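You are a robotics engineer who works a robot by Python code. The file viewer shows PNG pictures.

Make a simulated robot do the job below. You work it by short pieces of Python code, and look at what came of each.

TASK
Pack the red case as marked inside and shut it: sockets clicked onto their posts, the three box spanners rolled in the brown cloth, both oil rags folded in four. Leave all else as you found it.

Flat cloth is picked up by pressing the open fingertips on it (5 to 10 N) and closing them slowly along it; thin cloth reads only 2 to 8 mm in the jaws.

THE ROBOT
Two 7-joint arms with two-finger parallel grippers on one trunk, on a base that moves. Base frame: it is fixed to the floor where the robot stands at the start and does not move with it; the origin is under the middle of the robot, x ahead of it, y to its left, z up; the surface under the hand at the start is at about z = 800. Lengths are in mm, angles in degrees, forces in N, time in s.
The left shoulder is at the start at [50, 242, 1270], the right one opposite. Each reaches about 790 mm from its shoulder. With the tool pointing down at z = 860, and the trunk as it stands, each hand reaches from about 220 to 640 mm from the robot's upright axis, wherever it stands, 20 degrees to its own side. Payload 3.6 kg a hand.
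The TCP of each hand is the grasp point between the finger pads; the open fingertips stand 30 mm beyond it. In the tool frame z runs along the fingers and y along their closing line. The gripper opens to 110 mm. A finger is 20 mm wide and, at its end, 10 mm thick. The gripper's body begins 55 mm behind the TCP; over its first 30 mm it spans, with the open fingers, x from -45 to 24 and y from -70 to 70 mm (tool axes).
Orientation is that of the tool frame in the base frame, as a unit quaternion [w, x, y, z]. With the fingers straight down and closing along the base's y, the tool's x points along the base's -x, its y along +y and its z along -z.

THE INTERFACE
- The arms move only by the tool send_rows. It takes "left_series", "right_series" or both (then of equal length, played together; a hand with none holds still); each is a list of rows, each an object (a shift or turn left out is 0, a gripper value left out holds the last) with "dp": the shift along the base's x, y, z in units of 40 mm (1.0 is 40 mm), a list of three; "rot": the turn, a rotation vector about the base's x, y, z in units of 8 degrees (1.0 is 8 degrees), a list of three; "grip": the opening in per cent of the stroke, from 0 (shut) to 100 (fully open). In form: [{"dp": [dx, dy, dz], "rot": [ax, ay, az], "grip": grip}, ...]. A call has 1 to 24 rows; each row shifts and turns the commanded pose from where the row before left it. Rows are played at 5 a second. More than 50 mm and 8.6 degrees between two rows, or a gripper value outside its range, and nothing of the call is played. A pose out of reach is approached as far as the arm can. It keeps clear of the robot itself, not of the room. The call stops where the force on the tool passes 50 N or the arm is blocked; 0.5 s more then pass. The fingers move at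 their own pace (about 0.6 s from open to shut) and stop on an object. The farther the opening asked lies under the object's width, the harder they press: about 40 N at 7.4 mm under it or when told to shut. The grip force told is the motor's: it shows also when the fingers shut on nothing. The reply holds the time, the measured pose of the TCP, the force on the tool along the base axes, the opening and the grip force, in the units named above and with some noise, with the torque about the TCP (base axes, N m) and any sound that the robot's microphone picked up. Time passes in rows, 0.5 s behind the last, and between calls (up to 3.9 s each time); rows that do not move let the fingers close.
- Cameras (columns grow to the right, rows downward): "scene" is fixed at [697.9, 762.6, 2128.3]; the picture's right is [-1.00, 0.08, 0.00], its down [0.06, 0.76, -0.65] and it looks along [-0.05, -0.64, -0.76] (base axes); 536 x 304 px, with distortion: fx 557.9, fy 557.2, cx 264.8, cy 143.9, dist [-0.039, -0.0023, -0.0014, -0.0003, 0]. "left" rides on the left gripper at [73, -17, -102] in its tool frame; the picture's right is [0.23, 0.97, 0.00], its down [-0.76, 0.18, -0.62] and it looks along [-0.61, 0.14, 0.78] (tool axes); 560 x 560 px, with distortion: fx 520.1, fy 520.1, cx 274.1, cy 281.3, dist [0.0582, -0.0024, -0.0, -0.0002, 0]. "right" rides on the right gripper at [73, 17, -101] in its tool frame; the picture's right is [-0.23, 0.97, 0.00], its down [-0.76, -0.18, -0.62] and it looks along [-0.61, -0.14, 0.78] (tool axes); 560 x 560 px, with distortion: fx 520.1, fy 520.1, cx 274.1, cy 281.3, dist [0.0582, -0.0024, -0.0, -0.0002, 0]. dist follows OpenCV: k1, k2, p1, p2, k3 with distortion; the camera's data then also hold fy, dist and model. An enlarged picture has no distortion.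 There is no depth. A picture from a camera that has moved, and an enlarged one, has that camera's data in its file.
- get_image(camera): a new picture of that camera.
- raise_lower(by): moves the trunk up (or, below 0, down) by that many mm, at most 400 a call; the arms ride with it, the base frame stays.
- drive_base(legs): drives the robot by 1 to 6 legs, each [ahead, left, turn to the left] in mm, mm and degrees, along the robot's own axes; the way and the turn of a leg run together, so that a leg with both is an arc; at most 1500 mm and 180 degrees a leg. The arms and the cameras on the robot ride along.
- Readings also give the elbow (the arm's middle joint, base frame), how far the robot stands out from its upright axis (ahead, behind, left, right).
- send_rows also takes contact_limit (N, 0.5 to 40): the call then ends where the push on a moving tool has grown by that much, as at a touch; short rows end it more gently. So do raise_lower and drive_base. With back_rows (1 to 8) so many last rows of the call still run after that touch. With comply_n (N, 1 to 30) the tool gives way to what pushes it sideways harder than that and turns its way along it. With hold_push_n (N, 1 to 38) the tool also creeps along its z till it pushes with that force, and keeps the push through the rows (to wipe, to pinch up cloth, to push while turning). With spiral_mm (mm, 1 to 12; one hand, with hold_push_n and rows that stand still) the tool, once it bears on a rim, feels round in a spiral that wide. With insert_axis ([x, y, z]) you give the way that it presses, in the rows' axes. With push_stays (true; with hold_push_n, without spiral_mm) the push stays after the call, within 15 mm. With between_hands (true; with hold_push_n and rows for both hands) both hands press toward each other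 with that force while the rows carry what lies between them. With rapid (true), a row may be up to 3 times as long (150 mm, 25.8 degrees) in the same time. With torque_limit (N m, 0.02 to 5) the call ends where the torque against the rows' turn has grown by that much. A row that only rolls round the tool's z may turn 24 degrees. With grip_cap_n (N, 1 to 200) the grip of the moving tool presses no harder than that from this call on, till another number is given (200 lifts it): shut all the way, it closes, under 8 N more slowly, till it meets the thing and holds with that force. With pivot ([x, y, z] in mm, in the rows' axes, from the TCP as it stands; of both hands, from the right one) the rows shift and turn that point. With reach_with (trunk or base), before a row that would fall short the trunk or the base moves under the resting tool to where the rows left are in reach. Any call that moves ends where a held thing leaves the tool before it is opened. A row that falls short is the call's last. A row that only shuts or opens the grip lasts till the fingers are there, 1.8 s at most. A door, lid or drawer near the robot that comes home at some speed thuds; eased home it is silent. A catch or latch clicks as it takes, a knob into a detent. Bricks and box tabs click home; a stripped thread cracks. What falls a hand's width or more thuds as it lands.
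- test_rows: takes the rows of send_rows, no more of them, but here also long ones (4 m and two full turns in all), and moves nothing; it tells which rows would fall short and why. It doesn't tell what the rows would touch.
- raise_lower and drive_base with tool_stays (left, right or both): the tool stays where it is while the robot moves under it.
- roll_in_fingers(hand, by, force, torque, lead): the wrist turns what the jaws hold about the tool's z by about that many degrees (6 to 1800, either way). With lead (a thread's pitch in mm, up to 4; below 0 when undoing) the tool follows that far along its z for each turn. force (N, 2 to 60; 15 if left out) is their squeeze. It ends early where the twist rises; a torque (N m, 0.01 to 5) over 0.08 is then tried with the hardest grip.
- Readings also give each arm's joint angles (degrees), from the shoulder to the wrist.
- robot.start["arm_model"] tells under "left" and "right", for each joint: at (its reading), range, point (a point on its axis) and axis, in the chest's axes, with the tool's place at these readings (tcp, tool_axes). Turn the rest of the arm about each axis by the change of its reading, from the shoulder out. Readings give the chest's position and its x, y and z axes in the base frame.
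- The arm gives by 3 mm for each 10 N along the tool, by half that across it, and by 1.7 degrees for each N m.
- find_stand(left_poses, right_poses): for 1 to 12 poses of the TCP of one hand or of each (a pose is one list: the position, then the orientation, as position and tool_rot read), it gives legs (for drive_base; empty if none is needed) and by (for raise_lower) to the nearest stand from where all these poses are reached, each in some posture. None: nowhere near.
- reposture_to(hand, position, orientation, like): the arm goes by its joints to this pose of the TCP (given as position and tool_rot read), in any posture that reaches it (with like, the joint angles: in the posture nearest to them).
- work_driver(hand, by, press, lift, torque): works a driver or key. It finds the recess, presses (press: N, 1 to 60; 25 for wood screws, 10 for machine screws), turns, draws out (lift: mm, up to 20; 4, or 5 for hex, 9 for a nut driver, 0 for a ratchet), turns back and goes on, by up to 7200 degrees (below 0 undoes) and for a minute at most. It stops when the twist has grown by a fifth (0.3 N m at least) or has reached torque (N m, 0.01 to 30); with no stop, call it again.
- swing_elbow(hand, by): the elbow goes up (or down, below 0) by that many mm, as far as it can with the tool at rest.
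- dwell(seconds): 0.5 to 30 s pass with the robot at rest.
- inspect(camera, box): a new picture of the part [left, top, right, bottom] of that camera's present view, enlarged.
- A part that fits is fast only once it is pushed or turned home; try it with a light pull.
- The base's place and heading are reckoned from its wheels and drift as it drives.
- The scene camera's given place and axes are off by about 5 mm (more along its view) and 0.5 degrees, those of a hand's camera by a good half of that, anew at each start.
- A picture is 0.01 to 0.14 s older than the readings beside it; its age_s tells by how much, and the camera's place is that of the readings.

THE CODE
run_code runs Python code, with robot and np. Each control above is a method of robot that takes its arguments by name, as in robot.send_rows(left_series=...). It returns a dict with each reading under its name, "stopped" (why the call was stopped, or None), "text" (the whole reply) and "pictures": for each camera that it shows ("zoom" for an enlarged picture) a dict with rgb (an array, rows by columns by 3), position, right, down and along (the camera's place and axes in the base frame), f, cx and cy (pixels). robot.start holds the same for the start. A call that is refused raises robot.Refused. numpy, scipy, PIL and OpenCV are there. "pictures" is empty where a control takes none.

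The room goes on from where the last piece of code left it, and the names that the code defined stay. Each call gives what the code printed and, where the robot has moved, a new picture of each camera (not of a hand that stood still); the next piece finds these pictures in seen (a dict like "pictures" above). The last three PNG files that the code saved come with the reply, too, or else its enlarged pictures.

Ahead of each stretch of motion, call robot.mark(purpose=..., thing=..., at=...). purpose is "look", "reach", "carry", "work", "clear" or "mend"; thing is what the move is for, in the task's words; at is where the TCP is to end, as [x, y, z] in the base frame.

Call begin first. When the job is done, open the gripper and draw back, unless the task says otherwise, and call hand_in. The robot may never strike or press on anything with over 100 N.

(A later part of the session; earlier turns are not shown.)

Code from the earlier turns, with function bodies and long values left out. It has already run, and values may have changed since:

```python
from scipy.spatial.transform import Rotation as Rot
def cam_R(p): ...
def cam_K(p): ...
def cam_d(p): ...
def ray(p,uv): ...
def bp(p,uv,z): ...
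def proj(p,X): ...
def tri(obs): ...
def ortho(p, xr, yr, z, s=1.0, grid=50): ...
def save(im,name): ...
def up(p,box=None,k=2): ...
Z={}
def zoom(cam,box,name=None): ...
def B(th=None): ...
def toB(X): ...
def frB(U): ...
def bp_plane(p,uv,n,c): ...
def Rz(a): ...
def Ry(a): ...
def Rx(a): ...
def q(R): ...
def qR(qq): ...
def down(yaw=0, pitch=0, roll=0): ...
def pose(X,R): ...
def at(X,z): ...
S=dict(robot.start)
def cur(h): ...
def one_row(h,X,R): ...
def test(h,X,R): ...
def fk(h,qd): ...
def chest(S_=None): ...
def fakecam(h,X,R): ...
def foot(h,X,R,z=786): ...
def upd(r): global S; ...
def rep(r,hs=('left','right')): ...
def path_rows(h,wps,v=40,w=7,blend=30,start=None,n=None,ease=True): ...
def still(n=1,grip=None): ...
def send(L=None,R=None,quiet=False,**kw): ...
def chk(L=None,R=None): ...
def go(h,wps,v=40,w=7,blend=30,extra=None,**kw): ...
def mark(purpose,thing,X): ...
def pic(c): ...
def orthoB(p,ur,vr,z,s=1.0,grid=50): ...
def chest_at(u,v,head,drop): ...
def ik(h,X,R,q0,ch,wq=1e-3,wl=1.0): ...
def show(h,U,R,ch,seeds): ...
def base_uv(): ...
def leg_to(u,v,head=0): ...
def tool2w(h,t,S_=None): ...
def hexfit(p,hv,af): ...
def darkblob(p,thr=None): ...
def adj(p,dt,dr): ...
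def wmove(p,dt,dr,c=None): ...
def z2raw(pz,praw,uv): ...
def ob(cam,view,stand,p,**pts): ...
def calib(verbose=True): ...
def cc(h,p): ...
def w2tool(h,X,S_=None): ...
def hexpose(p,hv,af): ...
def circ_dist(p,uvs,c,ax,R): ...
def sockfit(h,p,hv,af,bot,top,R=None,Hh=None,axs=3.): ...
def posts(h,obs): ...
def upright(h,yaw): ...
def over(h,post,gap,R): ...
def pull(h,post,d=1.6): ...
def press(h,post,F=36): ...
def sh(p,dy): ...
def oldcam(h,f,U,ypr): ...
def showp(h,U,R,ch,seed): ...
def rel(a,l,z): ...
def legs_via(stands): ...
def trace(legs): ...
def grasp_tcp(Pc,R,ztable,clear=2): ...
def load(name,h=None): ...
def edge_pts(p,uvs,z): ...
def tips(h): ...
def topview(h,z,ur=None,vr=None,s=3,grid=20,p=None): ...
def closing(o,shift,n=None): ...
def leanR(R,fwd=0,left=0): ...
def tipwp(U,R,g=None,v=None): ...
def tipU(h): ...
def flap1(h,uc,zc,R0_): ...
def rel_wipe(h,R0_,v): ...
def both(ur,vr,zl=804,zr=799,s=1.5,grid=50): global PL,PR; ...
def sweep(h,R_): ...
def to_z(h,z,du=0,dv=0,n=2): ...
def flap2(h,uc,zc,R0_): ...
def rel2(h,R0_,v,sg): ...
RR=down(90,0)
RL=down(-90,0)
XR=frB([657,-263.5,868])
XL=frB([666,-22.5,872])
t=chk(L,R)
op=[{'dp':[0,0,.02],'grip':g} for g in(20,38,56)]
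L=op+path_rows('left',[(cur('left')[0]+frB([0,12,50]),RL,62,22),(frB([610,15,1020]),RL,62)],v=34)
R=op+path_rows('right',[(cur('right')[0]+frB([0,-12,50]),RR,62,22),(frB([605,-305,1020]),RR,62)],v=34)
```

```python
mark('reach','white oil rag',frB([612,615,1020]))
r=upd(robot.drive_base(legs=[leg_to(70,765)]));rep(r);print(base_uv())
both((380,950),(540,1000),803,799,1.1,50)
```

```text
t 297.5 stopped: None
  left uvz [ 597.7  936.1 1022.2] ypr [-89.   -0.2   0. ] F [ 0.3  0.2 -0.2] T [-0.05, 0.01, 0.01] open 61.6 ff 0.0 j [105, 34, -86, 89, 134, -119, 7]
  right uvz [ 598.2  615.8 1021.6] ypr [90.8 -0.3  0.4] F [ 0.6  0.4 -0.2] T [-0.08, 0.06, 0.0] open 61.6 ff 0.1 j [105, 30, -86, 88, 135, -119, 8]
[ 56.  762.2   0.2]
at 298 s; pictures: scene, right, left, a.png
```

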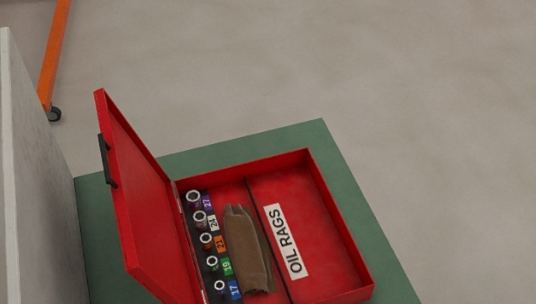

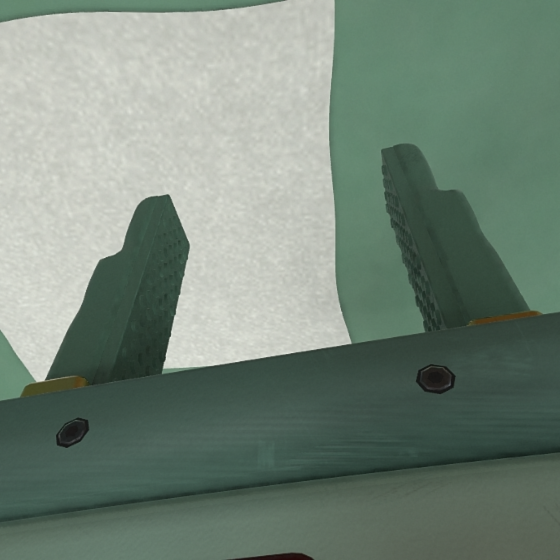

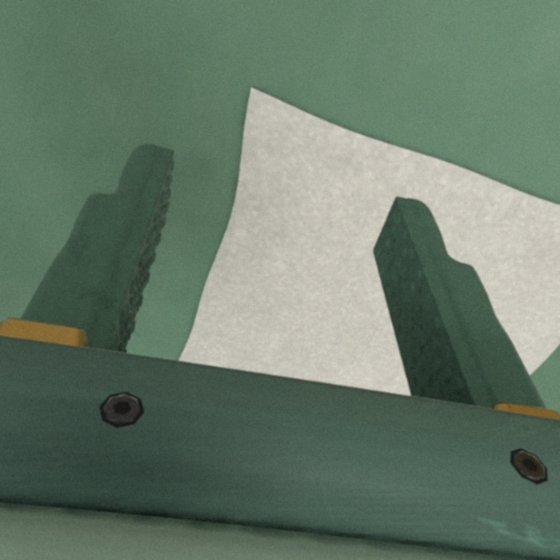

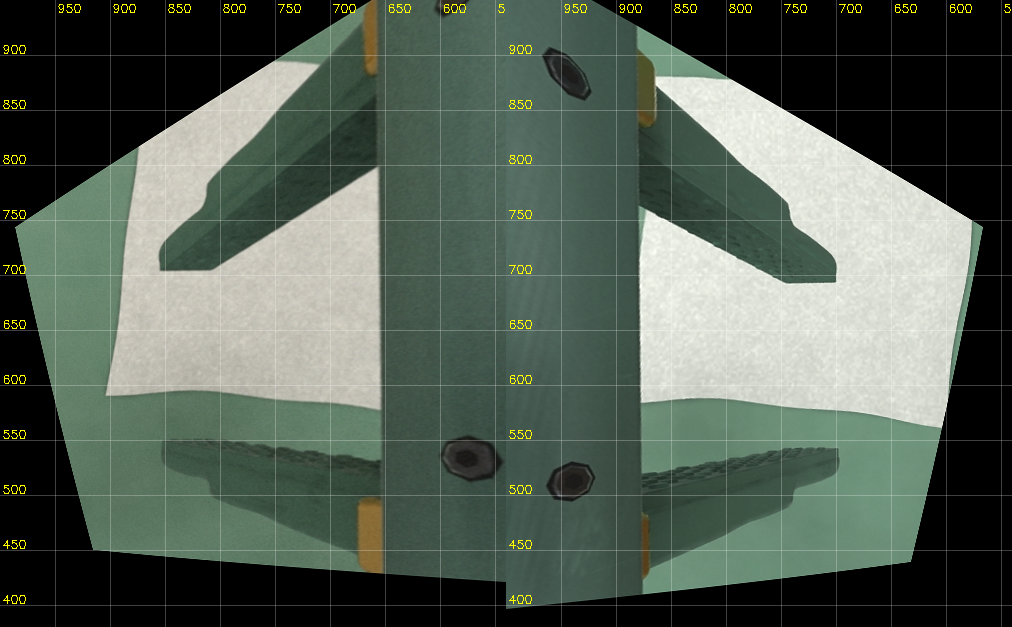

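```python
mark('reach','white oil rag',frB([722,565,1000]))
r=upd(robot.raise_lower(by=-100,tool_stays='both'));rep(r);print(toB(S['chest position']))
R=path_rows('right',[(frB([718,555,1000]),RR,42)],n=5);L=path_rows('left',[(frB([738,915,1000]),RL,42)],n=5)
t=chk(L,R);print(t)
if 'every row' in t:
    r=send(L,R);both((520,950),(540,940),803,799,1.3,50)
```

```text
t 299.8 stopped: None
  left uvz [ 597.5  936.1 1023. ] ypr [-89.    0.    0.2] F [0.2 0.5 0.7] T [-0.08, 0.01, -0.01] open 61.6 ff 0.1 j [126, 36, -88, 93, 153, -128, 16]
  right uvz [ 598.   616.4 1022.4] ypr [90.8 -0.3  0.2] F [ 1.   0.4 -0.1] T [-0.09, 0.11, 0.01] open 61.6 ff 0.0 j [126, 32, -88, 92, 153, -128, 18]
[ 159.4  761.2 1057.4]
every row is in reach
t 301.2 stopped: None
  left uvz [738.3 915.  998.4] ypr [-89.9  -0.1  -0.4] F [ 0.1 -0.   0.1] T [-0.01, 0.03, 0.0] open 41.7 ff 0.0 j [118, 10, -82, 39, 138, -133, -11]
  right uvz [717.4 554.5 998.8] ypr [90.3  0.   0.2] F [0.3 0.1 0.2] T [-0.04, 0.05, 0.0] open 41.7 ff 0.0 j [118, 24, -83, 56, 142, -134, -7]
  extra {"left joints allow a turn about the tool's z of": [180.0, -200.0], "right joints allow a turn about the tool's z of": [200.0, -180.0]}
at 301 s; pictures: scene, right, left, a.png
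```

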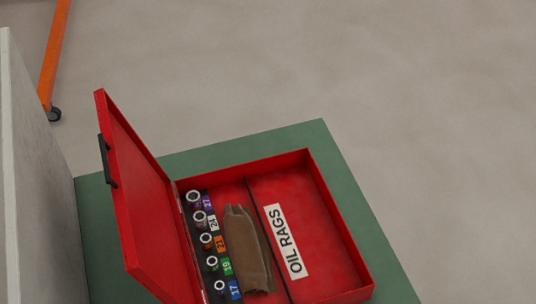

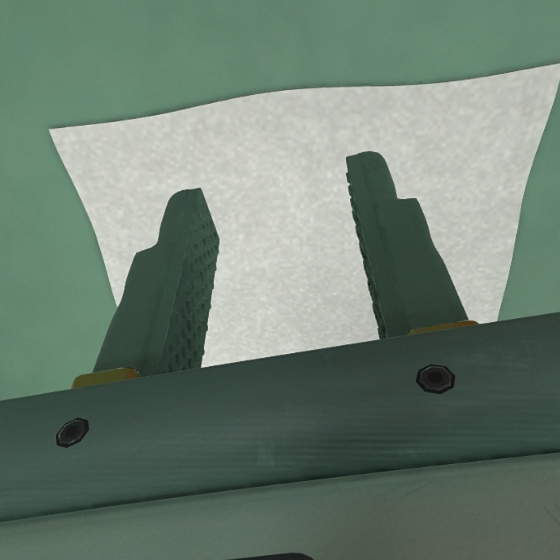

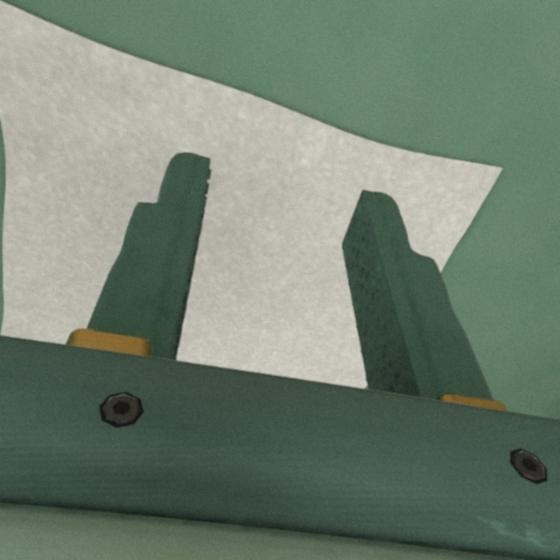

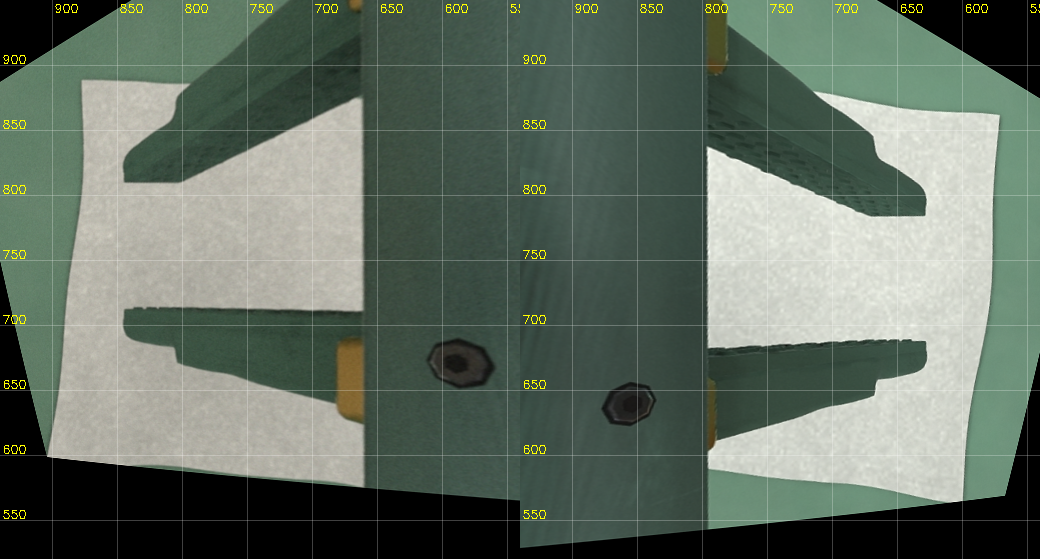

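```python
RR=down(85,0);RL=down(-95,0)
XR=frB([714,601,836]);XL=frB([737.5,866,840])
R=path_rows('right',[(XR+[0,0,40],RR,40),(XR,RR,40,20)],n=8);L=path_rows('left',[(XL+[0,0,40],RL,40),(XL,RL,40,20)],n=8)
t=chk(L,R);print(t)
if 'every row' in t:
    mark('reach','white oil rag',XR-[0,0,8]);r=send(L,R)
    save(np.hstack([topview('left',803),topview('right',798)]),'a.png')
    mark('work','white oil rag',XR-[0,0,8])
    rows=still(6)+closing(40,[0,0,0],6)
    r=send(rows,rows,hold_push_n=7)
```

```text
every row is in reach
t 303.1 stopped: None
  left uvz [737.  866.2 840.5] ypr [-95.1   0.2   0.1] F [0.1 0.1 0.1] T [-0.01, 0.01, 0.0] open 41.7 ff 0.0 j [101, 8, -81, 46, 117, -112, -22]
  right uvz [714.4 601.9 836.1] ypr [85.   0.1 -0.2] F [ 0.1  0.6 -0.2] T [-0.08, -0.01, 0.0] open 41.7 ff 0.1 j [100, 22, -82, 64, 118, -112, -7]
  extra {"left joints allow a turn about the tool's z of": [150.0, -210.0], "right joints allow a turn about the tool's z of": [200.0, -180.0]}
t 306.9 stopped: None
  left uvz [736.8 865.8 831.6] ypr [-95.   -0.1   0.4] F [0.4 0.4 6.9] T [0.02, 0.03, 0.0] open 2.3 ff 40.5 j [100, 7, -81, 45, 115, -111, -22]
  right uvz [714.1 601.9 826.7] ypr [85.   0.2 -0.3] F [-0.9  0.   7. ] T [-0.08, 0.0, 0.0] open 2.3 ff 38.2 j [99, 22, -82, 63, 117, -111, -8]
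  extra {'left_mean force': [-0.16, 0.37, 5.44], 'right_mean force': [-0.38, 0.22, 5.37], "left joints allow a turn about the tool's z of": [150.0, -210.0], "right joints allow a turn about the tool's z of": [200.0, -170.0]}
at 307 s; pictures: scene, right, left, a.png
```

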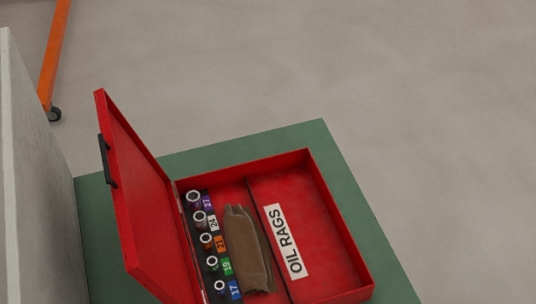

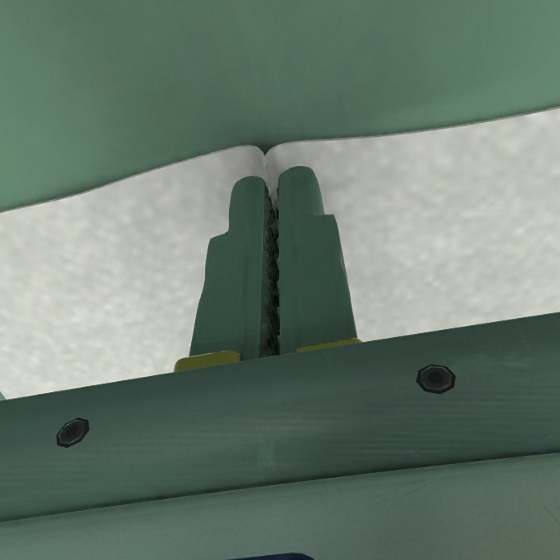

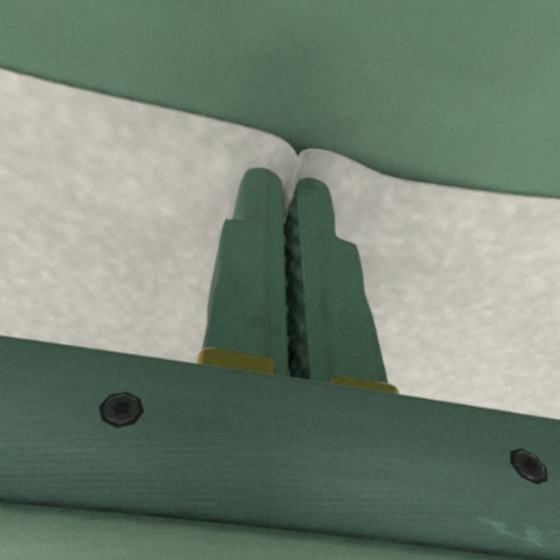

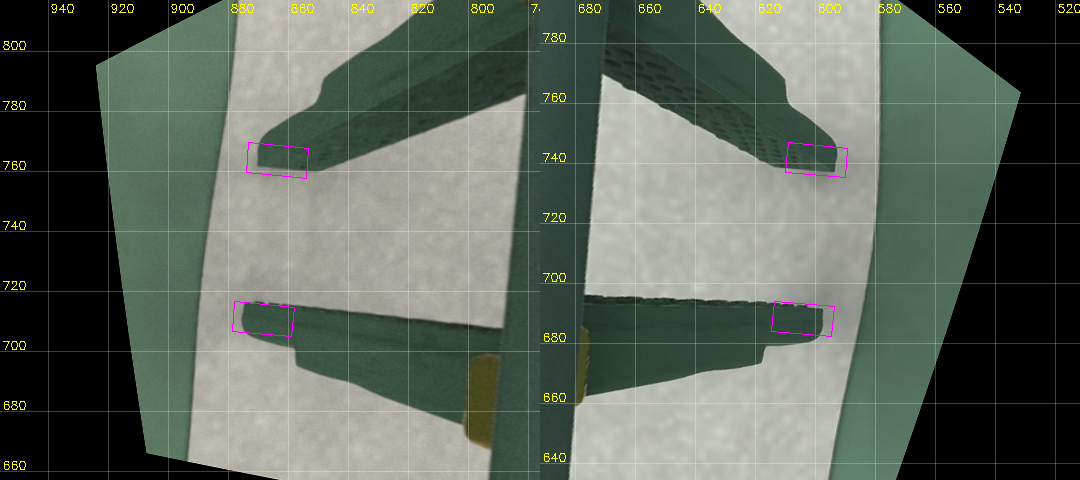

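```python
OFF=np.array([8.,0,4.5])
def pair_now():
    a=tipU('right');b_=tipU('left')-OFF;d=b_-a
    return dict(C=(a+b_)/2,phi=np.degrees(np.arctan2(-d[0],d[1])),s=np.linalg.norm(d[:2])/2,lean=0.,pitch=0.)
def pair_pose(st):
    ph=np.radians(st['phi']);e=np.array([-np.sin(ph),np.cos(ph),0]);C=np.array(st['C'],float);out={}
    for h,sg in(('right',-1),('left',1)):
        R=Rz(st['phi'])@leanR(down(-90*sg,st.get('pitch',0)),st.get('lean',0))
        U=C+sg*st['s']*e+(OFF if h=='left' else 0);out[h]=(frB(U)-30*R[:,2],R)
    return out
def pair_rows(st0,steps,ease=True):
    """steps: (rows, changes). Smoothly joined; gives left rows, right rows, last state"""
    keys=['phi','s','lean','pitch'];vec=lambda s_:np.r_[s_['C'],[s_.get(k,0) for k in keys]]
    V=[vec(st0)];st=dict(st0);gr=[]
    for n,ch_ in steps:
        st=dict(st);g=ch_.pop('grip',None) if 'grip' in ch_ else None;st.update(ch_);a=V[-1];b_=vec(st)
        for i in range(n):V.append(a+(b_-a)*(i+1)/n);gr.append(g)
        if g is not None: ch_['grip']=g
    V=np.array(V)
    if ease:
        W=np.r_[V[:1],V,V[-1:],V[-1:]];W2=.25*W[:-2]+.5*W[1:-1]+.25*W[2:];V=np.r_[V[:1],W2[1:]];gr=gr+[None]
    rows={'left':[],'right':[]};prev={h:cur(h) for h in rows};P0_=pair_pose(dict(C=V[0][:3],**dict(zip(keys,V[0][3:]))))
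    for i,(v,g) in enumerate(zip(V[1:],gr)):
        P=pair_pose(dict(C=v[:3],**dict(zip(keys,v[3:]))));k=max(0,1-(i+1)/4)
        for h in rows:
            c0,R0c=cur(h);X=P[h][0]+k*(c0-P0_[h][0]);R=Rot.from_rotvec(k*Rot.from_matrix(R0c@P0_[h][1].T).as_rotvec()).as_matrix()@P[h][1]
            row={'dp':[float(a) for a in (X-prev[h][0])/40],'rot':[float(a) for a in Rot.from_matrix(R@prev[h][1].T).as_rotvec(degrees=True)/8]}
            if g is not None:row['grip']=float(g/1.1)
            rows[h].append(row);prev[h]=(X,R)
    return rows['left'],rows['right'],st
st=pair_now();print(st)
phi=78;dv=np.array([-np.cos(np.radians(phi)),-np.sin(np.radians(phi)),0]);zt=797
C0=np.array([578,735,zt+146.])
L,R,st1=pair_rows(st,[(4,dict(C=st['C']+[-8,0,100],s=st['s']-.5)),(3,dict(C=st['C']+[-40,0,152],phi=5)),(10,dict(C=C0,phi=phi,s=st['s']-1.5))])
L2,R2_,_=pair_rows(st,[(4,dict(C=st['C']+[-8,0,100])),(3,dict(C=st['C']+[-40,0,152],phi=5)),(10,dict(C=C0,phi=phi)),(6,dict(C=C0+dv*165-[0,0,142],lean=-15))])
print(len(L),chk(L2,R2_),max(np.linalg.norm(x['dp'])*40 for x in L+R))
```

```text
{'C': array([721.7, 733.9, 796.9]), 'phi': np.float64(-3.2108136878322493), 's': np.float64(132.13381484984333), 'lean': 0.0, 'pitch': 0.0}
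18 left hand would fall short: row 23, 24 (row 23: joint 2 at its end (1 is at the shoulder); short by 13.0 mm and 1.0 degrees; no clear posture reaches the last pose from here; it does with the base -71.0 mm ahead and -71.0 to the left; it does with the tool turned by [-15.0, 0.0, 0.0] degrees about the base axes; with reach_with the robot looks for a place from which the rows are in reach) 26.836070943768163
at 307 s; pictures: scene
```

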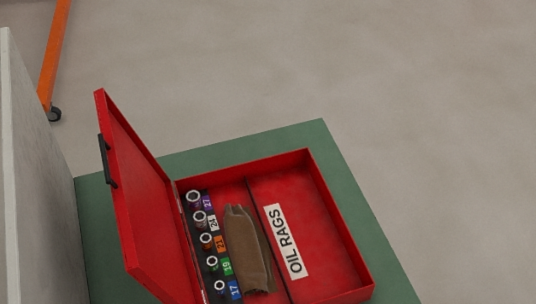

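```python
ok=False
for C0,phi,ln in [([572,765,943],76,-10),([572,765,943],74,0),([568,780,943],72,0)]:
    C0=np.array(C0,float);dv=np.array([-np.cos(np.radians(phi)),-np.sin(np.radians(phi)),0])
    L2,R2_,_=pair_rows(st,[(4,dict(C=st['C']+[-8,0,100])),(3,dict(C=st['C']+[-40,0,152],phi=5)),(10,dict(C=C0,phi=phi)),(6,dict(C=C0+dv*180-[0,0,142],lean=ln))])
    t=chk(L2,R2_);print(C0,phi,t[:150])
    if 'every row' in t: ok=True;break
if ok:
    L,R,st1=pair_rows(st,[(5,dict(C=st['C']+[-8,0,100],s=st['s']-.5)),(3,dict(C=st['C']+[-40,0,152],phi=5)),(11,dict(C=C0,phi=phi,s=st['s']-1.5))])
    mark('work','white oil rag',pair_pose(st1)['right'][0]);r=send(L,R)
```

```text
[572. 765. 943.] 76 every row is in reach
t 311.4 stopped: None
  left uvz [453.4 796.5 974.7] ypr [-14.    0.1   0.1] F [0.  0.2 0. ] T [-0.03, -0.01, -0.06] open 2.3 ff 39.9 j [141, 19, -102, 117, 146, -92, 104]
  right uvz [699.6 733.8 969.9] ypr [165.8  -0.3   0.1] F [ 0.1  0.7 -0.5] T [-0.09, -0.01, -0.04] open 2.3 ff 38.5 j [108, -1, -66, 48, 128, -140, -64]
  extra {"left joints allow a turn about the tool's z of": [320.0, -100.0], "right joints allow a turn about the tool's z of": [260.0, -120.0]}
at 311 s; pictures: scene, right, left
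```

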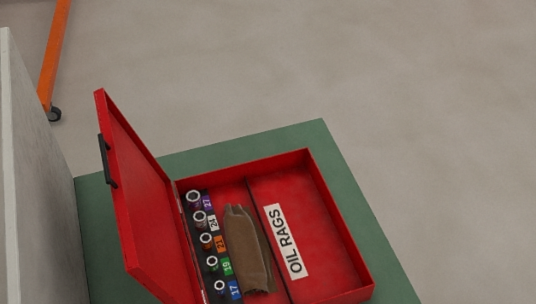

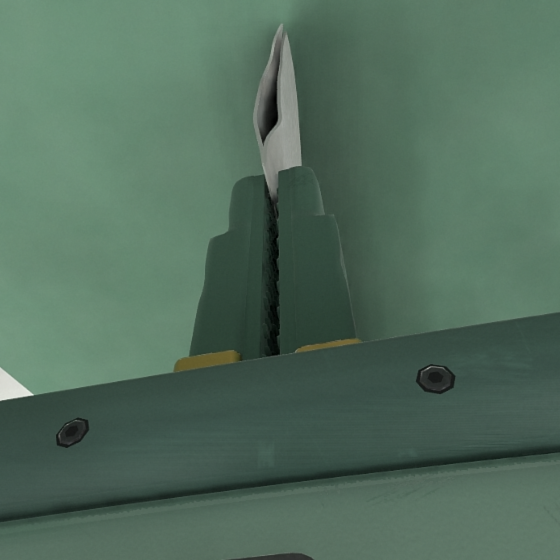

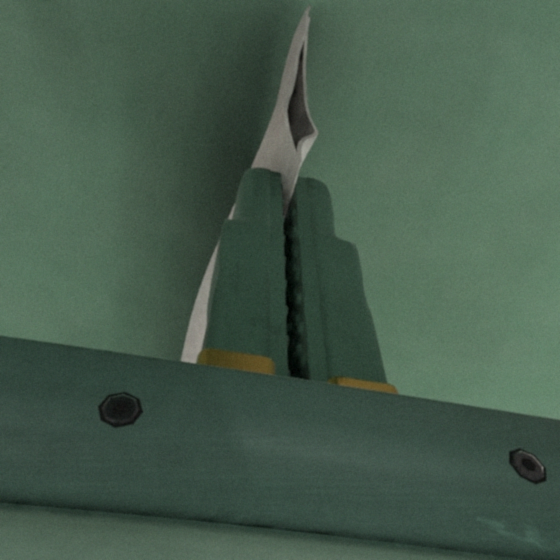

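```python
st=dict(st1)
L,R,st2=pair_rows(st,[(3,dict(C=C0+dv*32-[0,0,24])),(9,dict(C=C0+dv*160-[0,0,138],lean=-10))])
t=chk(L,R);print(t)
if 'every row' in t:
    mark('work','white oil rag',pair_pose(st2)['right'][0]);r=send(L,R);print(tipU('left'),tipU('right'))
```

```text
every row is in reach
t 315.0 stopped: None
  left uvz [413.3 637.  839.5] ypr [-14.   -0.2   9.5] F [0.2 0.6 1. ] T [-0.05, 0.0, -0.05] open 2.3 ff 39.8 j [125, -20, -107, 92, 135, -91, 118]
  right uvz [659.2 572.4 834.9] ypr [166.1   0.2  -9.8] F [0.3 0.8 0.4] T [-0.13, 0.01, -0.03] open 2.3 ff 38.0 j [79, 33, -52, 88, 115, -127, -76]
  extra {"left joints allow a turn about the tool's z of": [330.0, -60.0], "right joints allow a turn about the tool's z of": [260.0, -110.0]}
[414.4 641.8 809.9] [660.3 577.4 805.3]
at 315 s; pictures: scene, right, left
```

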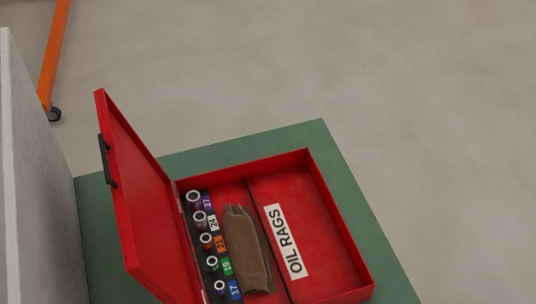

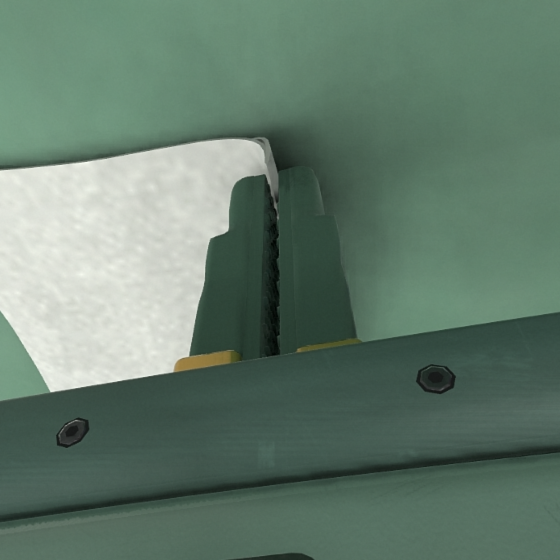

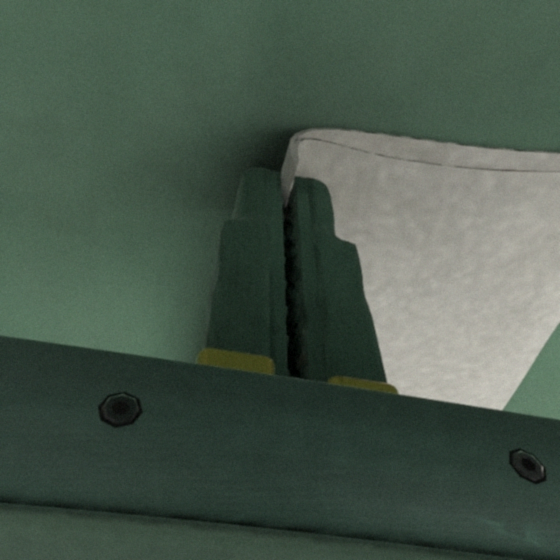

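```python
def after_release(h,adv,R_end,U_end,g=44,o=20):
    t0=tipU(h);Rn=cur(h)[1]
    return [{'dp':[float(a) for a in frB(adv*.2+[0,0,1])/40],'grip':o/1.1}]+path_rows(h,[tipwp(t0+adv+[0,0,1],Rn,o,9),tipwp(t0+adv*.9+[0,0,45],Rn,o,25),(frB(U_end),R_end,g)],blend=8,start=(cur(h)[0]+frB(adv*.2+[0,0,1]),Rn),v=32)
e2=np.array([.242,.970,0]);Cc=np.array([547,667,985.])
L=after_release('left',dv*22,down(-104,0),Cc+e2*125+OFF);R=after_release('right',dv*22,down(76,0),Cc-e2*125)
t=chk(L,R);print(len(L),len(R),t)
if 'every row' in t:
    mark('clear','white oil rag',frB(Cc-e2*125));r=send(L,R);both((350,760),(500,850),804,799,1.5,50)
```

```text
19 19 every row is in reach
t 319.9 stopped: None
  left uvz [585.  787.7 988.8] ypr [-104.1   -0.     0.2] F [-0.1  0.2  0. ] T [-0.04, -0.02, 0.0] open 44.5 ff 0.2 j [113, 12, -74, 86, 147, -138, 23]
  right uvz [516.4 546.3 985.8] ypr [75.8  0.2 -0.2] F [ 0.6  0.6 -0.2] T [-0.09, 0.04, 0.01] open 44.5 ff 0.0 j [125, 52, -87, 118, 151, -124, 36]
  extra {"left joints allow a turn about the tool's z of": [210.0, -190.0], "right joints allow a turn about the tool's z of": [170.0, -230.0]}
at 320 s; pictures: scene, right, left, a.png
```

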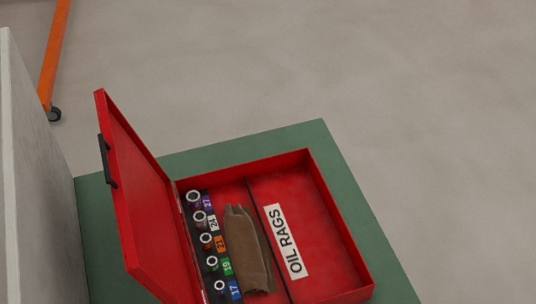

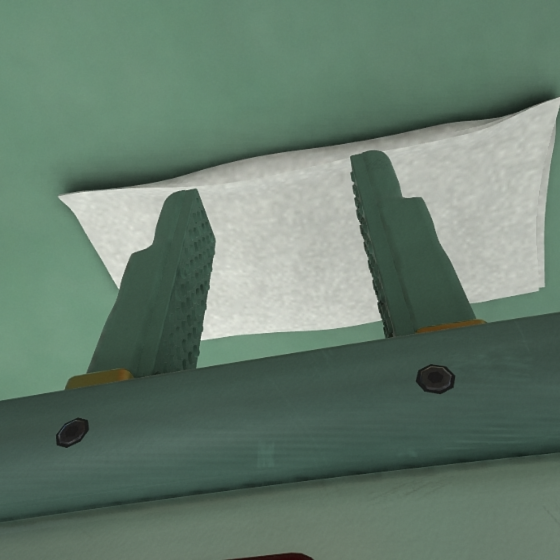

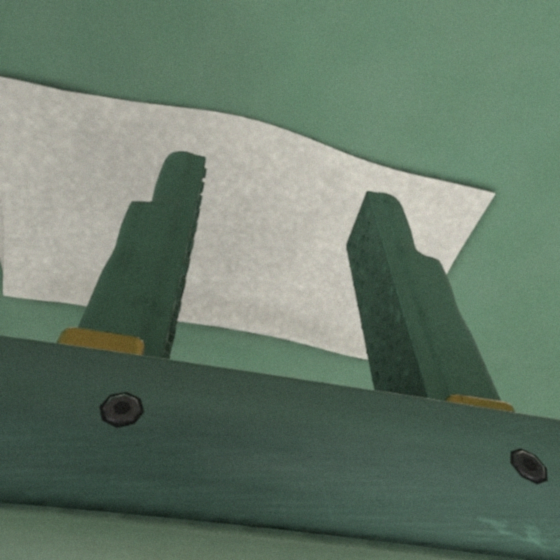

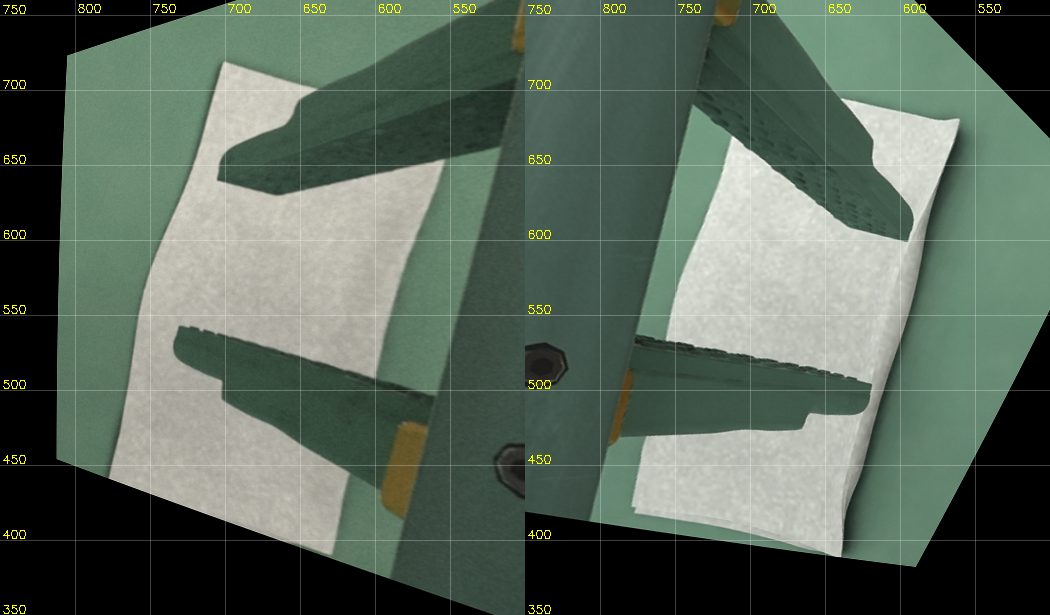

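```python
st=dict(C=np.array([551,673,806.]),phi=-13.5,s=58,lean=0,pitch=7)
Pp=pair_pose(st)
L=path_rows('left',[(Pp['left'][0]+[0,0,45],Pp['left'][1],44),(Pp['left'][0],Pp['left'][1],44,20)],n=8)
R=path_rows('right',[(Pp['right'][0]+[0,0,45],Pp['right'][1],44),(Pp['right'][0],Pp['right'][1],44,20)],n=8)
t=chk(L,R);print(t)
if 'every row' in t:
    mark('reach','white oil rag',Pp['right'][0]-[0,0,8]);r=send(L,R)
    save(np.hstack([topview('left',805),topview('right',800)]),'a.png')
    mark('work','white oil rag',Pp['right'][0]-[0,0,8])
    rows=still(5)+closing(44,[0,0,0],7)
    r=send(rows,rows,hold_push_n=7)
```

```text
every row is in reach
t 322.7 stopped: None
  left uvz [573.9 732.7 841.1] ypr [-103.5    7.3    0. ] F [0.1 0.3 0.2] T [-0.06, -0.01, 0.0] open 44.5 ff 0.0 j [87, 7, -68, 88, 117, -126, 16]
  right uvz [537.  612.9 835.9] ypr [76.3  6.7  0.1] F [0.6 0.7 0. ] T [-0.1, 0.05, 0.01] open 44.5 ff 0.2 j [97, 44, -83, 118, 117, -105, 30]
  extra {"left joints allow a turn about the tool's z of": [200.0, -210.0], "right joints allow a turn about the tool's z of": [150.0, -230.0]}
t 326.4 stopped: None
  left uvz [572.1 731.6 833.1] ypr [-103.4    7.4    0.1] F [-0.7  0.1  7.8] T [0.0, -0.01, 0.02] open 2.3 ff 36.3 j [86, 7, -68, 88, 115, -125, 15]
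  right uvz [536.2 614.9 829.2] ypr [76.5  6.8  0.2] F [-0.7  2.   7.8] T [-0.12, 0.13, -0.01] open 2.7 ff 40.3 j [96, 44, -83, 118, 116, -104, 30]
  extra {'left_mean force': [-0.32, 0.2, 5.56], 'right_mean force': [-0.22, 0.57, 5.82], "left joints allow a turn about the tool's z of": [200.0, -210.0], "right joints allow a turn about the tool's z of": [150.0, -230.0]}
at 326 s; pictures: scene, right, left, a.png
```

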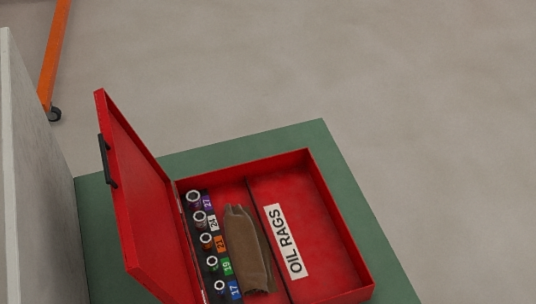

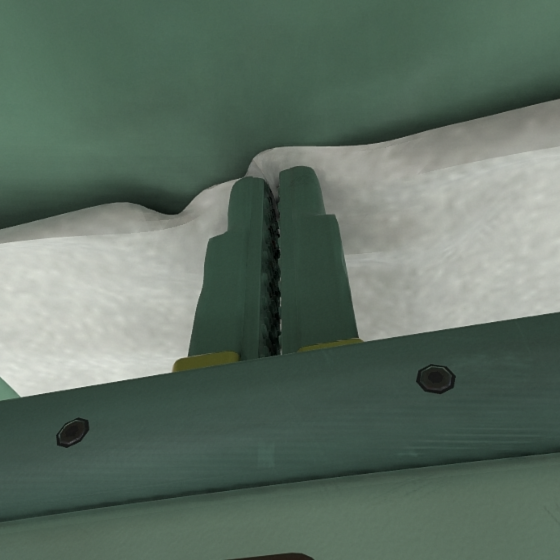

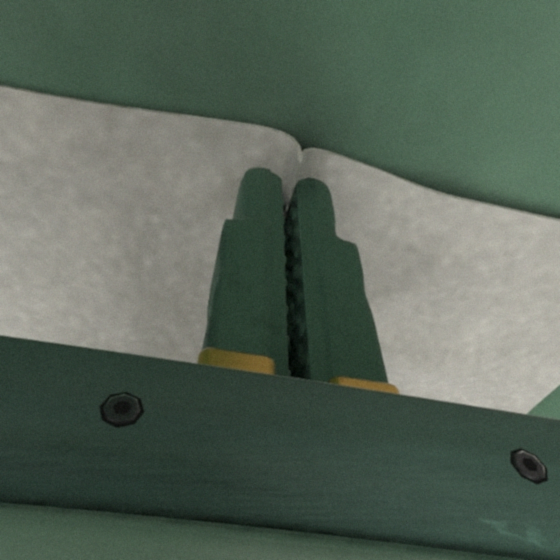

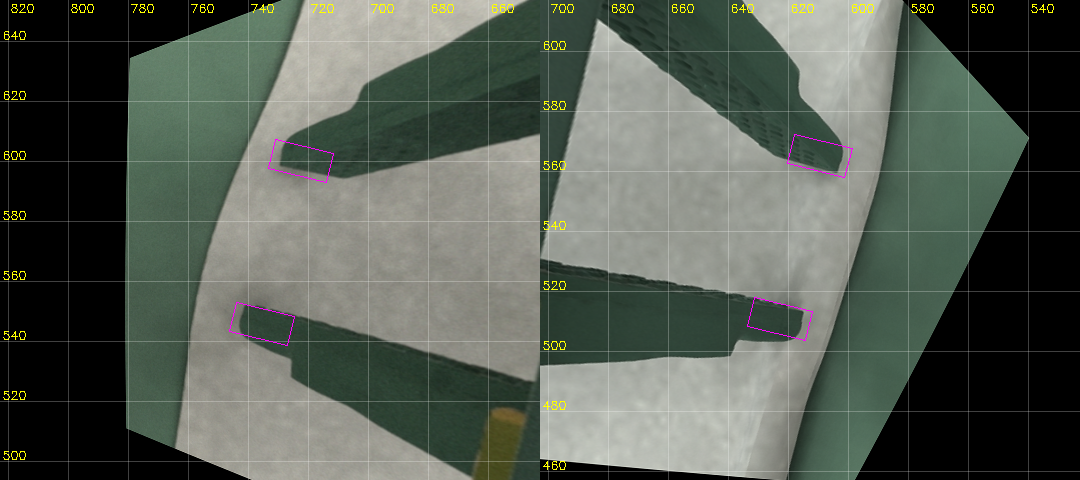

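```python
Z['a0']=zoom('left',[220,100,380,260])
st=pair_now();st['pitch']=7;st['phi']=-13.5
L=path_rows('left',[(cur('left')[0]+[0,0,32],cur('left')[1])],n=4);R=path_rows('right',[(cur('right')[0]+[0,0,32],cur('right')[1])],n=4)
r=send(L,R)
Z['a']=zoom('left',[170,40,430,300]);Z['b']=zoom('right',[140,40,400,300])
```

```text
t 327.9 stopped: None
  left uvz [573.5 732.1 863. ] ypr [-103.4    7.5    0. ] F [-0.  -0.1  0. ] T [-0.04, -0.01, 0.0] open 2.3 ff 36.3 j [90, 7, -69, 88, 121, -126, 17]
  right uvz [537.5 614.4 858.4] ypr [76.5  6.6  0.1] F [ 0.3  0.9 -0.4] T [-0.06, 0.01, 0.0] open 2.0 ff 37.3 j [100, 44, -83, 118, 121, -106, 31]
  extra {"left joints allow a turn about the tool's z of": [210.0, -200.0], "right joints allow a turn about the tool's z of": [150.0, -230.0]}
at 328 s; pictures: scene, right, left, 407_zoom.png, 409_zoom.png, 410_zoom.png
```

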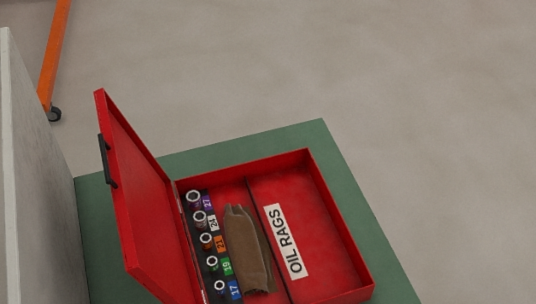

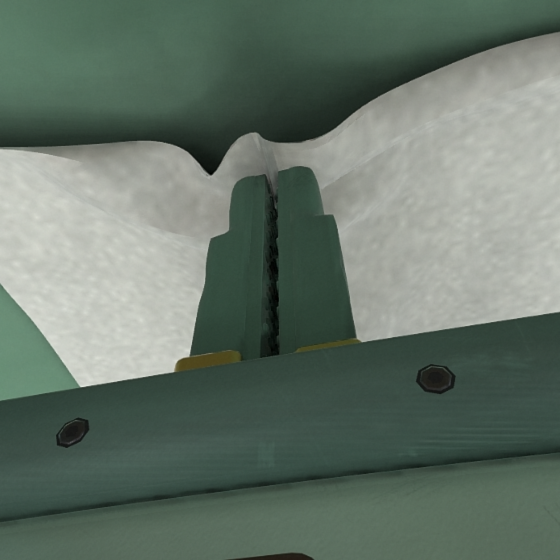

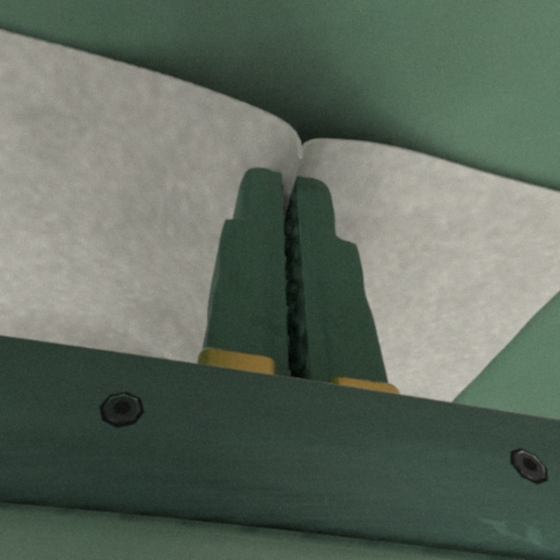

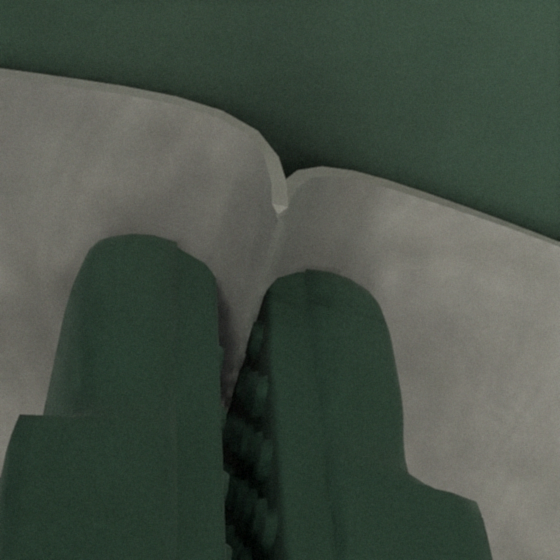

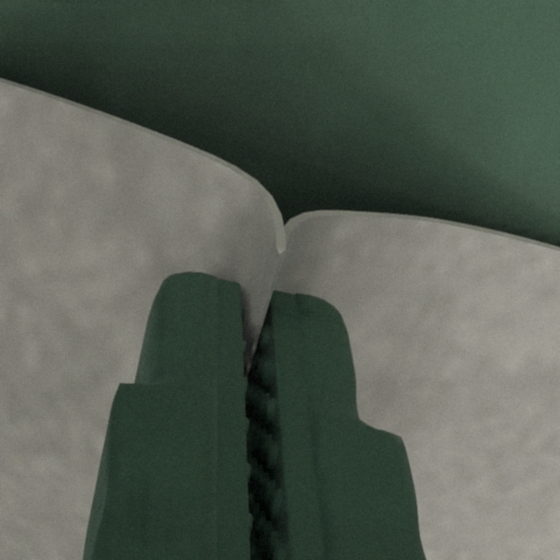

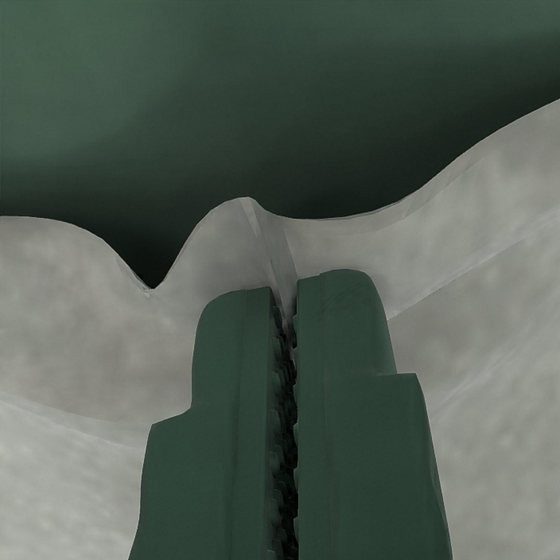

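```python
L=path_rows('left',[(cur('left')[0]+[0,0,45],cur('left')[1])],n=4);R=path_rows('right',[(cur('right')[0]+[0,0,45],cur('right')[1])],n=4)
r=send(L,R)
Z['a']=zoom('left',[130,0,470,340])
```

```text
t 329.2 stopped: None
  left uvz [573.4 731.5 907.6] ypr [-103.5    7.5    0. ] F [-0.1 -0.2  0. ] T [-0.03, -0.04, 0.0] open 2.3 ff 35.7 j [97, 7, -70, 88, 128, -128, 20]
  right uvz [536.9 614.5 903.5] ypr [76.4  6.6  0.1] F [ 0.4  0.6 -0.3] T [-0.03, 0.01, 0.0] open 2.0 ff 37.6 j [107, 44, -83, 118, 130, -110, 33]
  extra {"left joints allow a turn about the tool's z of": [210.0, -200.0], "right joints allow a turn about the tool's z of": [180.0, -240.0]}
at 329 s; pictures: scene, right, left, 413_zoom.png
```

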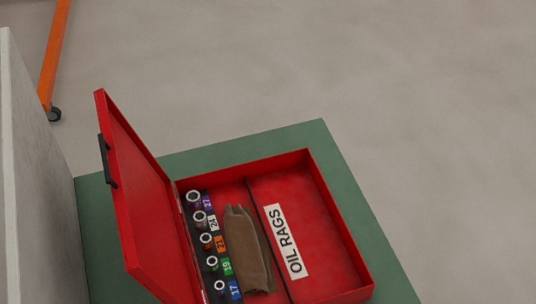

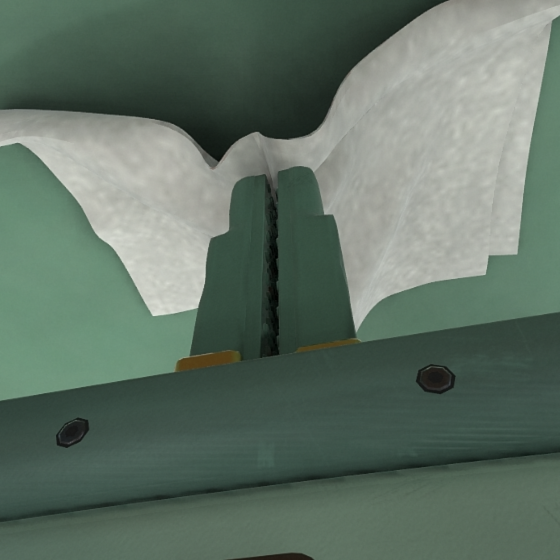

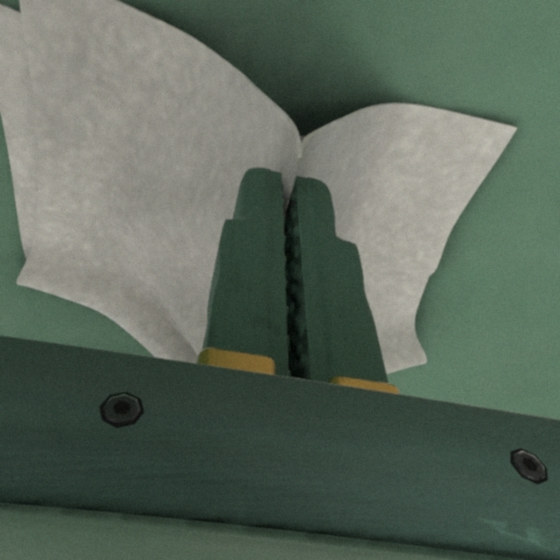

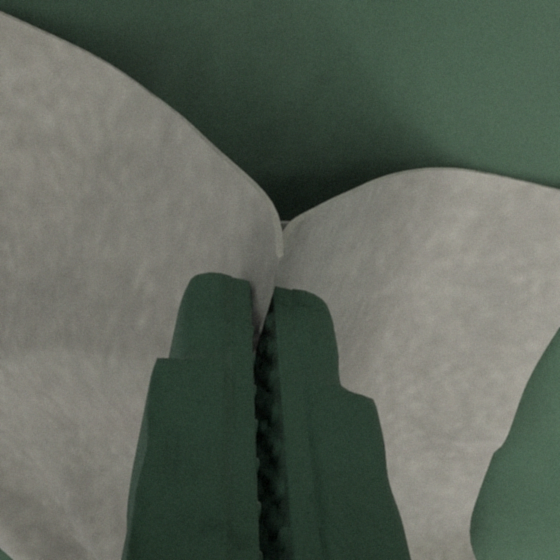

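```python
mark('mend','white oil rag',cur('right')[0]-[0,0,70])
L=path_rows('left',[(cur('left')[0]-[0,0,55],cur('left')[1])],n=6);R=path_rows('right',[(cur('right')[0]-[0,0,55],cur('right')[1])],n=6)
r=send(L,R)
```

```text
t 330.9 stopped: None
  left uvz [574.2 731.5 852.1] ypr [-103.4    7.4   -0.1] F [-0.3 -0.   0.2] T [-0.07, -0.07, 0.01] open 2.3 ff 36.4 j [89, 7, -69, 88, 119, -125, 16]
  right uvz [536.8 614.4 848.2] ypr [76.5  6.7  0.1] F [0.3 1.  0.5] T [-0.06, -0.03, 0.0] open 2.0 ff 37.9 j [99, 44, -84, 118, 119, -105, 31]
  extra {"left joints allow a turn about the tool's z of": [210.0, -210.0], "right joints allow a turn about the tool's z of": [150.0, -230.0]}
at 331 s; pictures: scene, right, left
```

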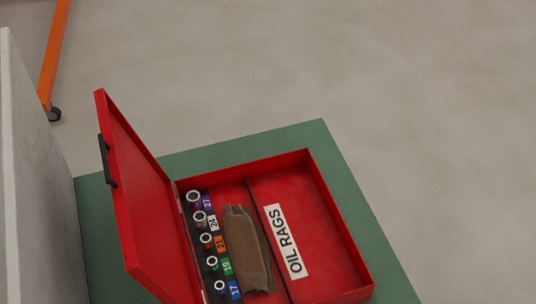

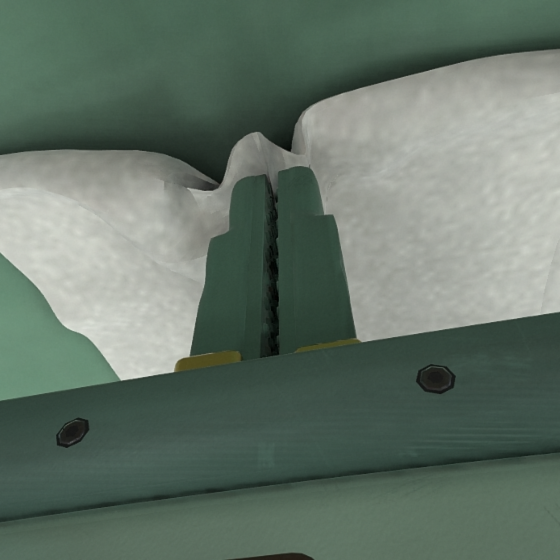

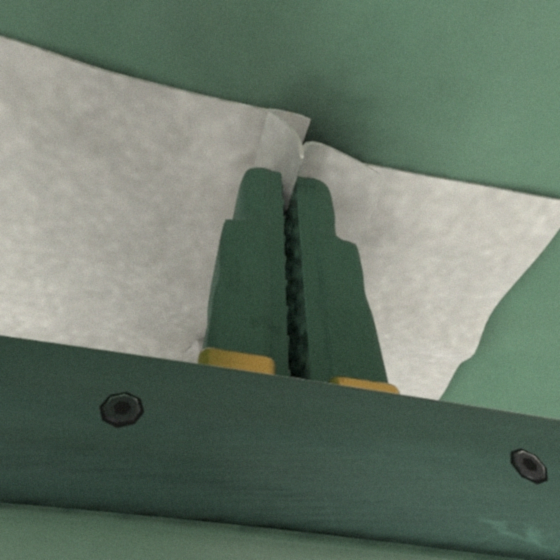

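```python
Cc=np.array([545,640,1000.])
L=still(1,30)+path_rows('left',[(cur('left')[0]+frB([0,5,50]),cur('left')[1],36,25),(frB([455,745,985]),down(-60,0),36)],v=34)
R=still(1,30)+path_rows('right',[(cur('right')[0]+frB([0,-5,50]),cur('right')[1],36,25),(frB([610,520,990]),down(110,0),36)],v=34)
t=chk(L,R);print(t)
if 'every row' in t:
    mark('mend','white oil rag',frB([610,520,990]));r=send(L,R);both((350,760),(500,850),804,799,1.5,50)
```

```text
every row is in reach
t 333.7 stopped: None
  left uvz [453.8 744.8 985.4] ypr [-60.   -0.2   0.2] F [0.1 0.2 0. ] T [-0.04, 0.01, 0.01] open 36.3 ff 0.0 j [124, 10, -83, 108, 148, -115, 78]
  right uvz [610.1 519.5 990.3] ypr [109.9   0.1  -0.1] F [ 0.1  0.4 -0.3] T [-0.06, -0.01, 0.01] open 36.3 ff 0.1 j [116, 45, -80, 95, 149, -135, -8]
  extra {"left joints allow a turn about the tool's z of": [280.0, -130.0], "right joints allow a turn about the tool's z of": [220.0, -190.0]}
at 334 s; pictures: scene, right, left, a.png
```

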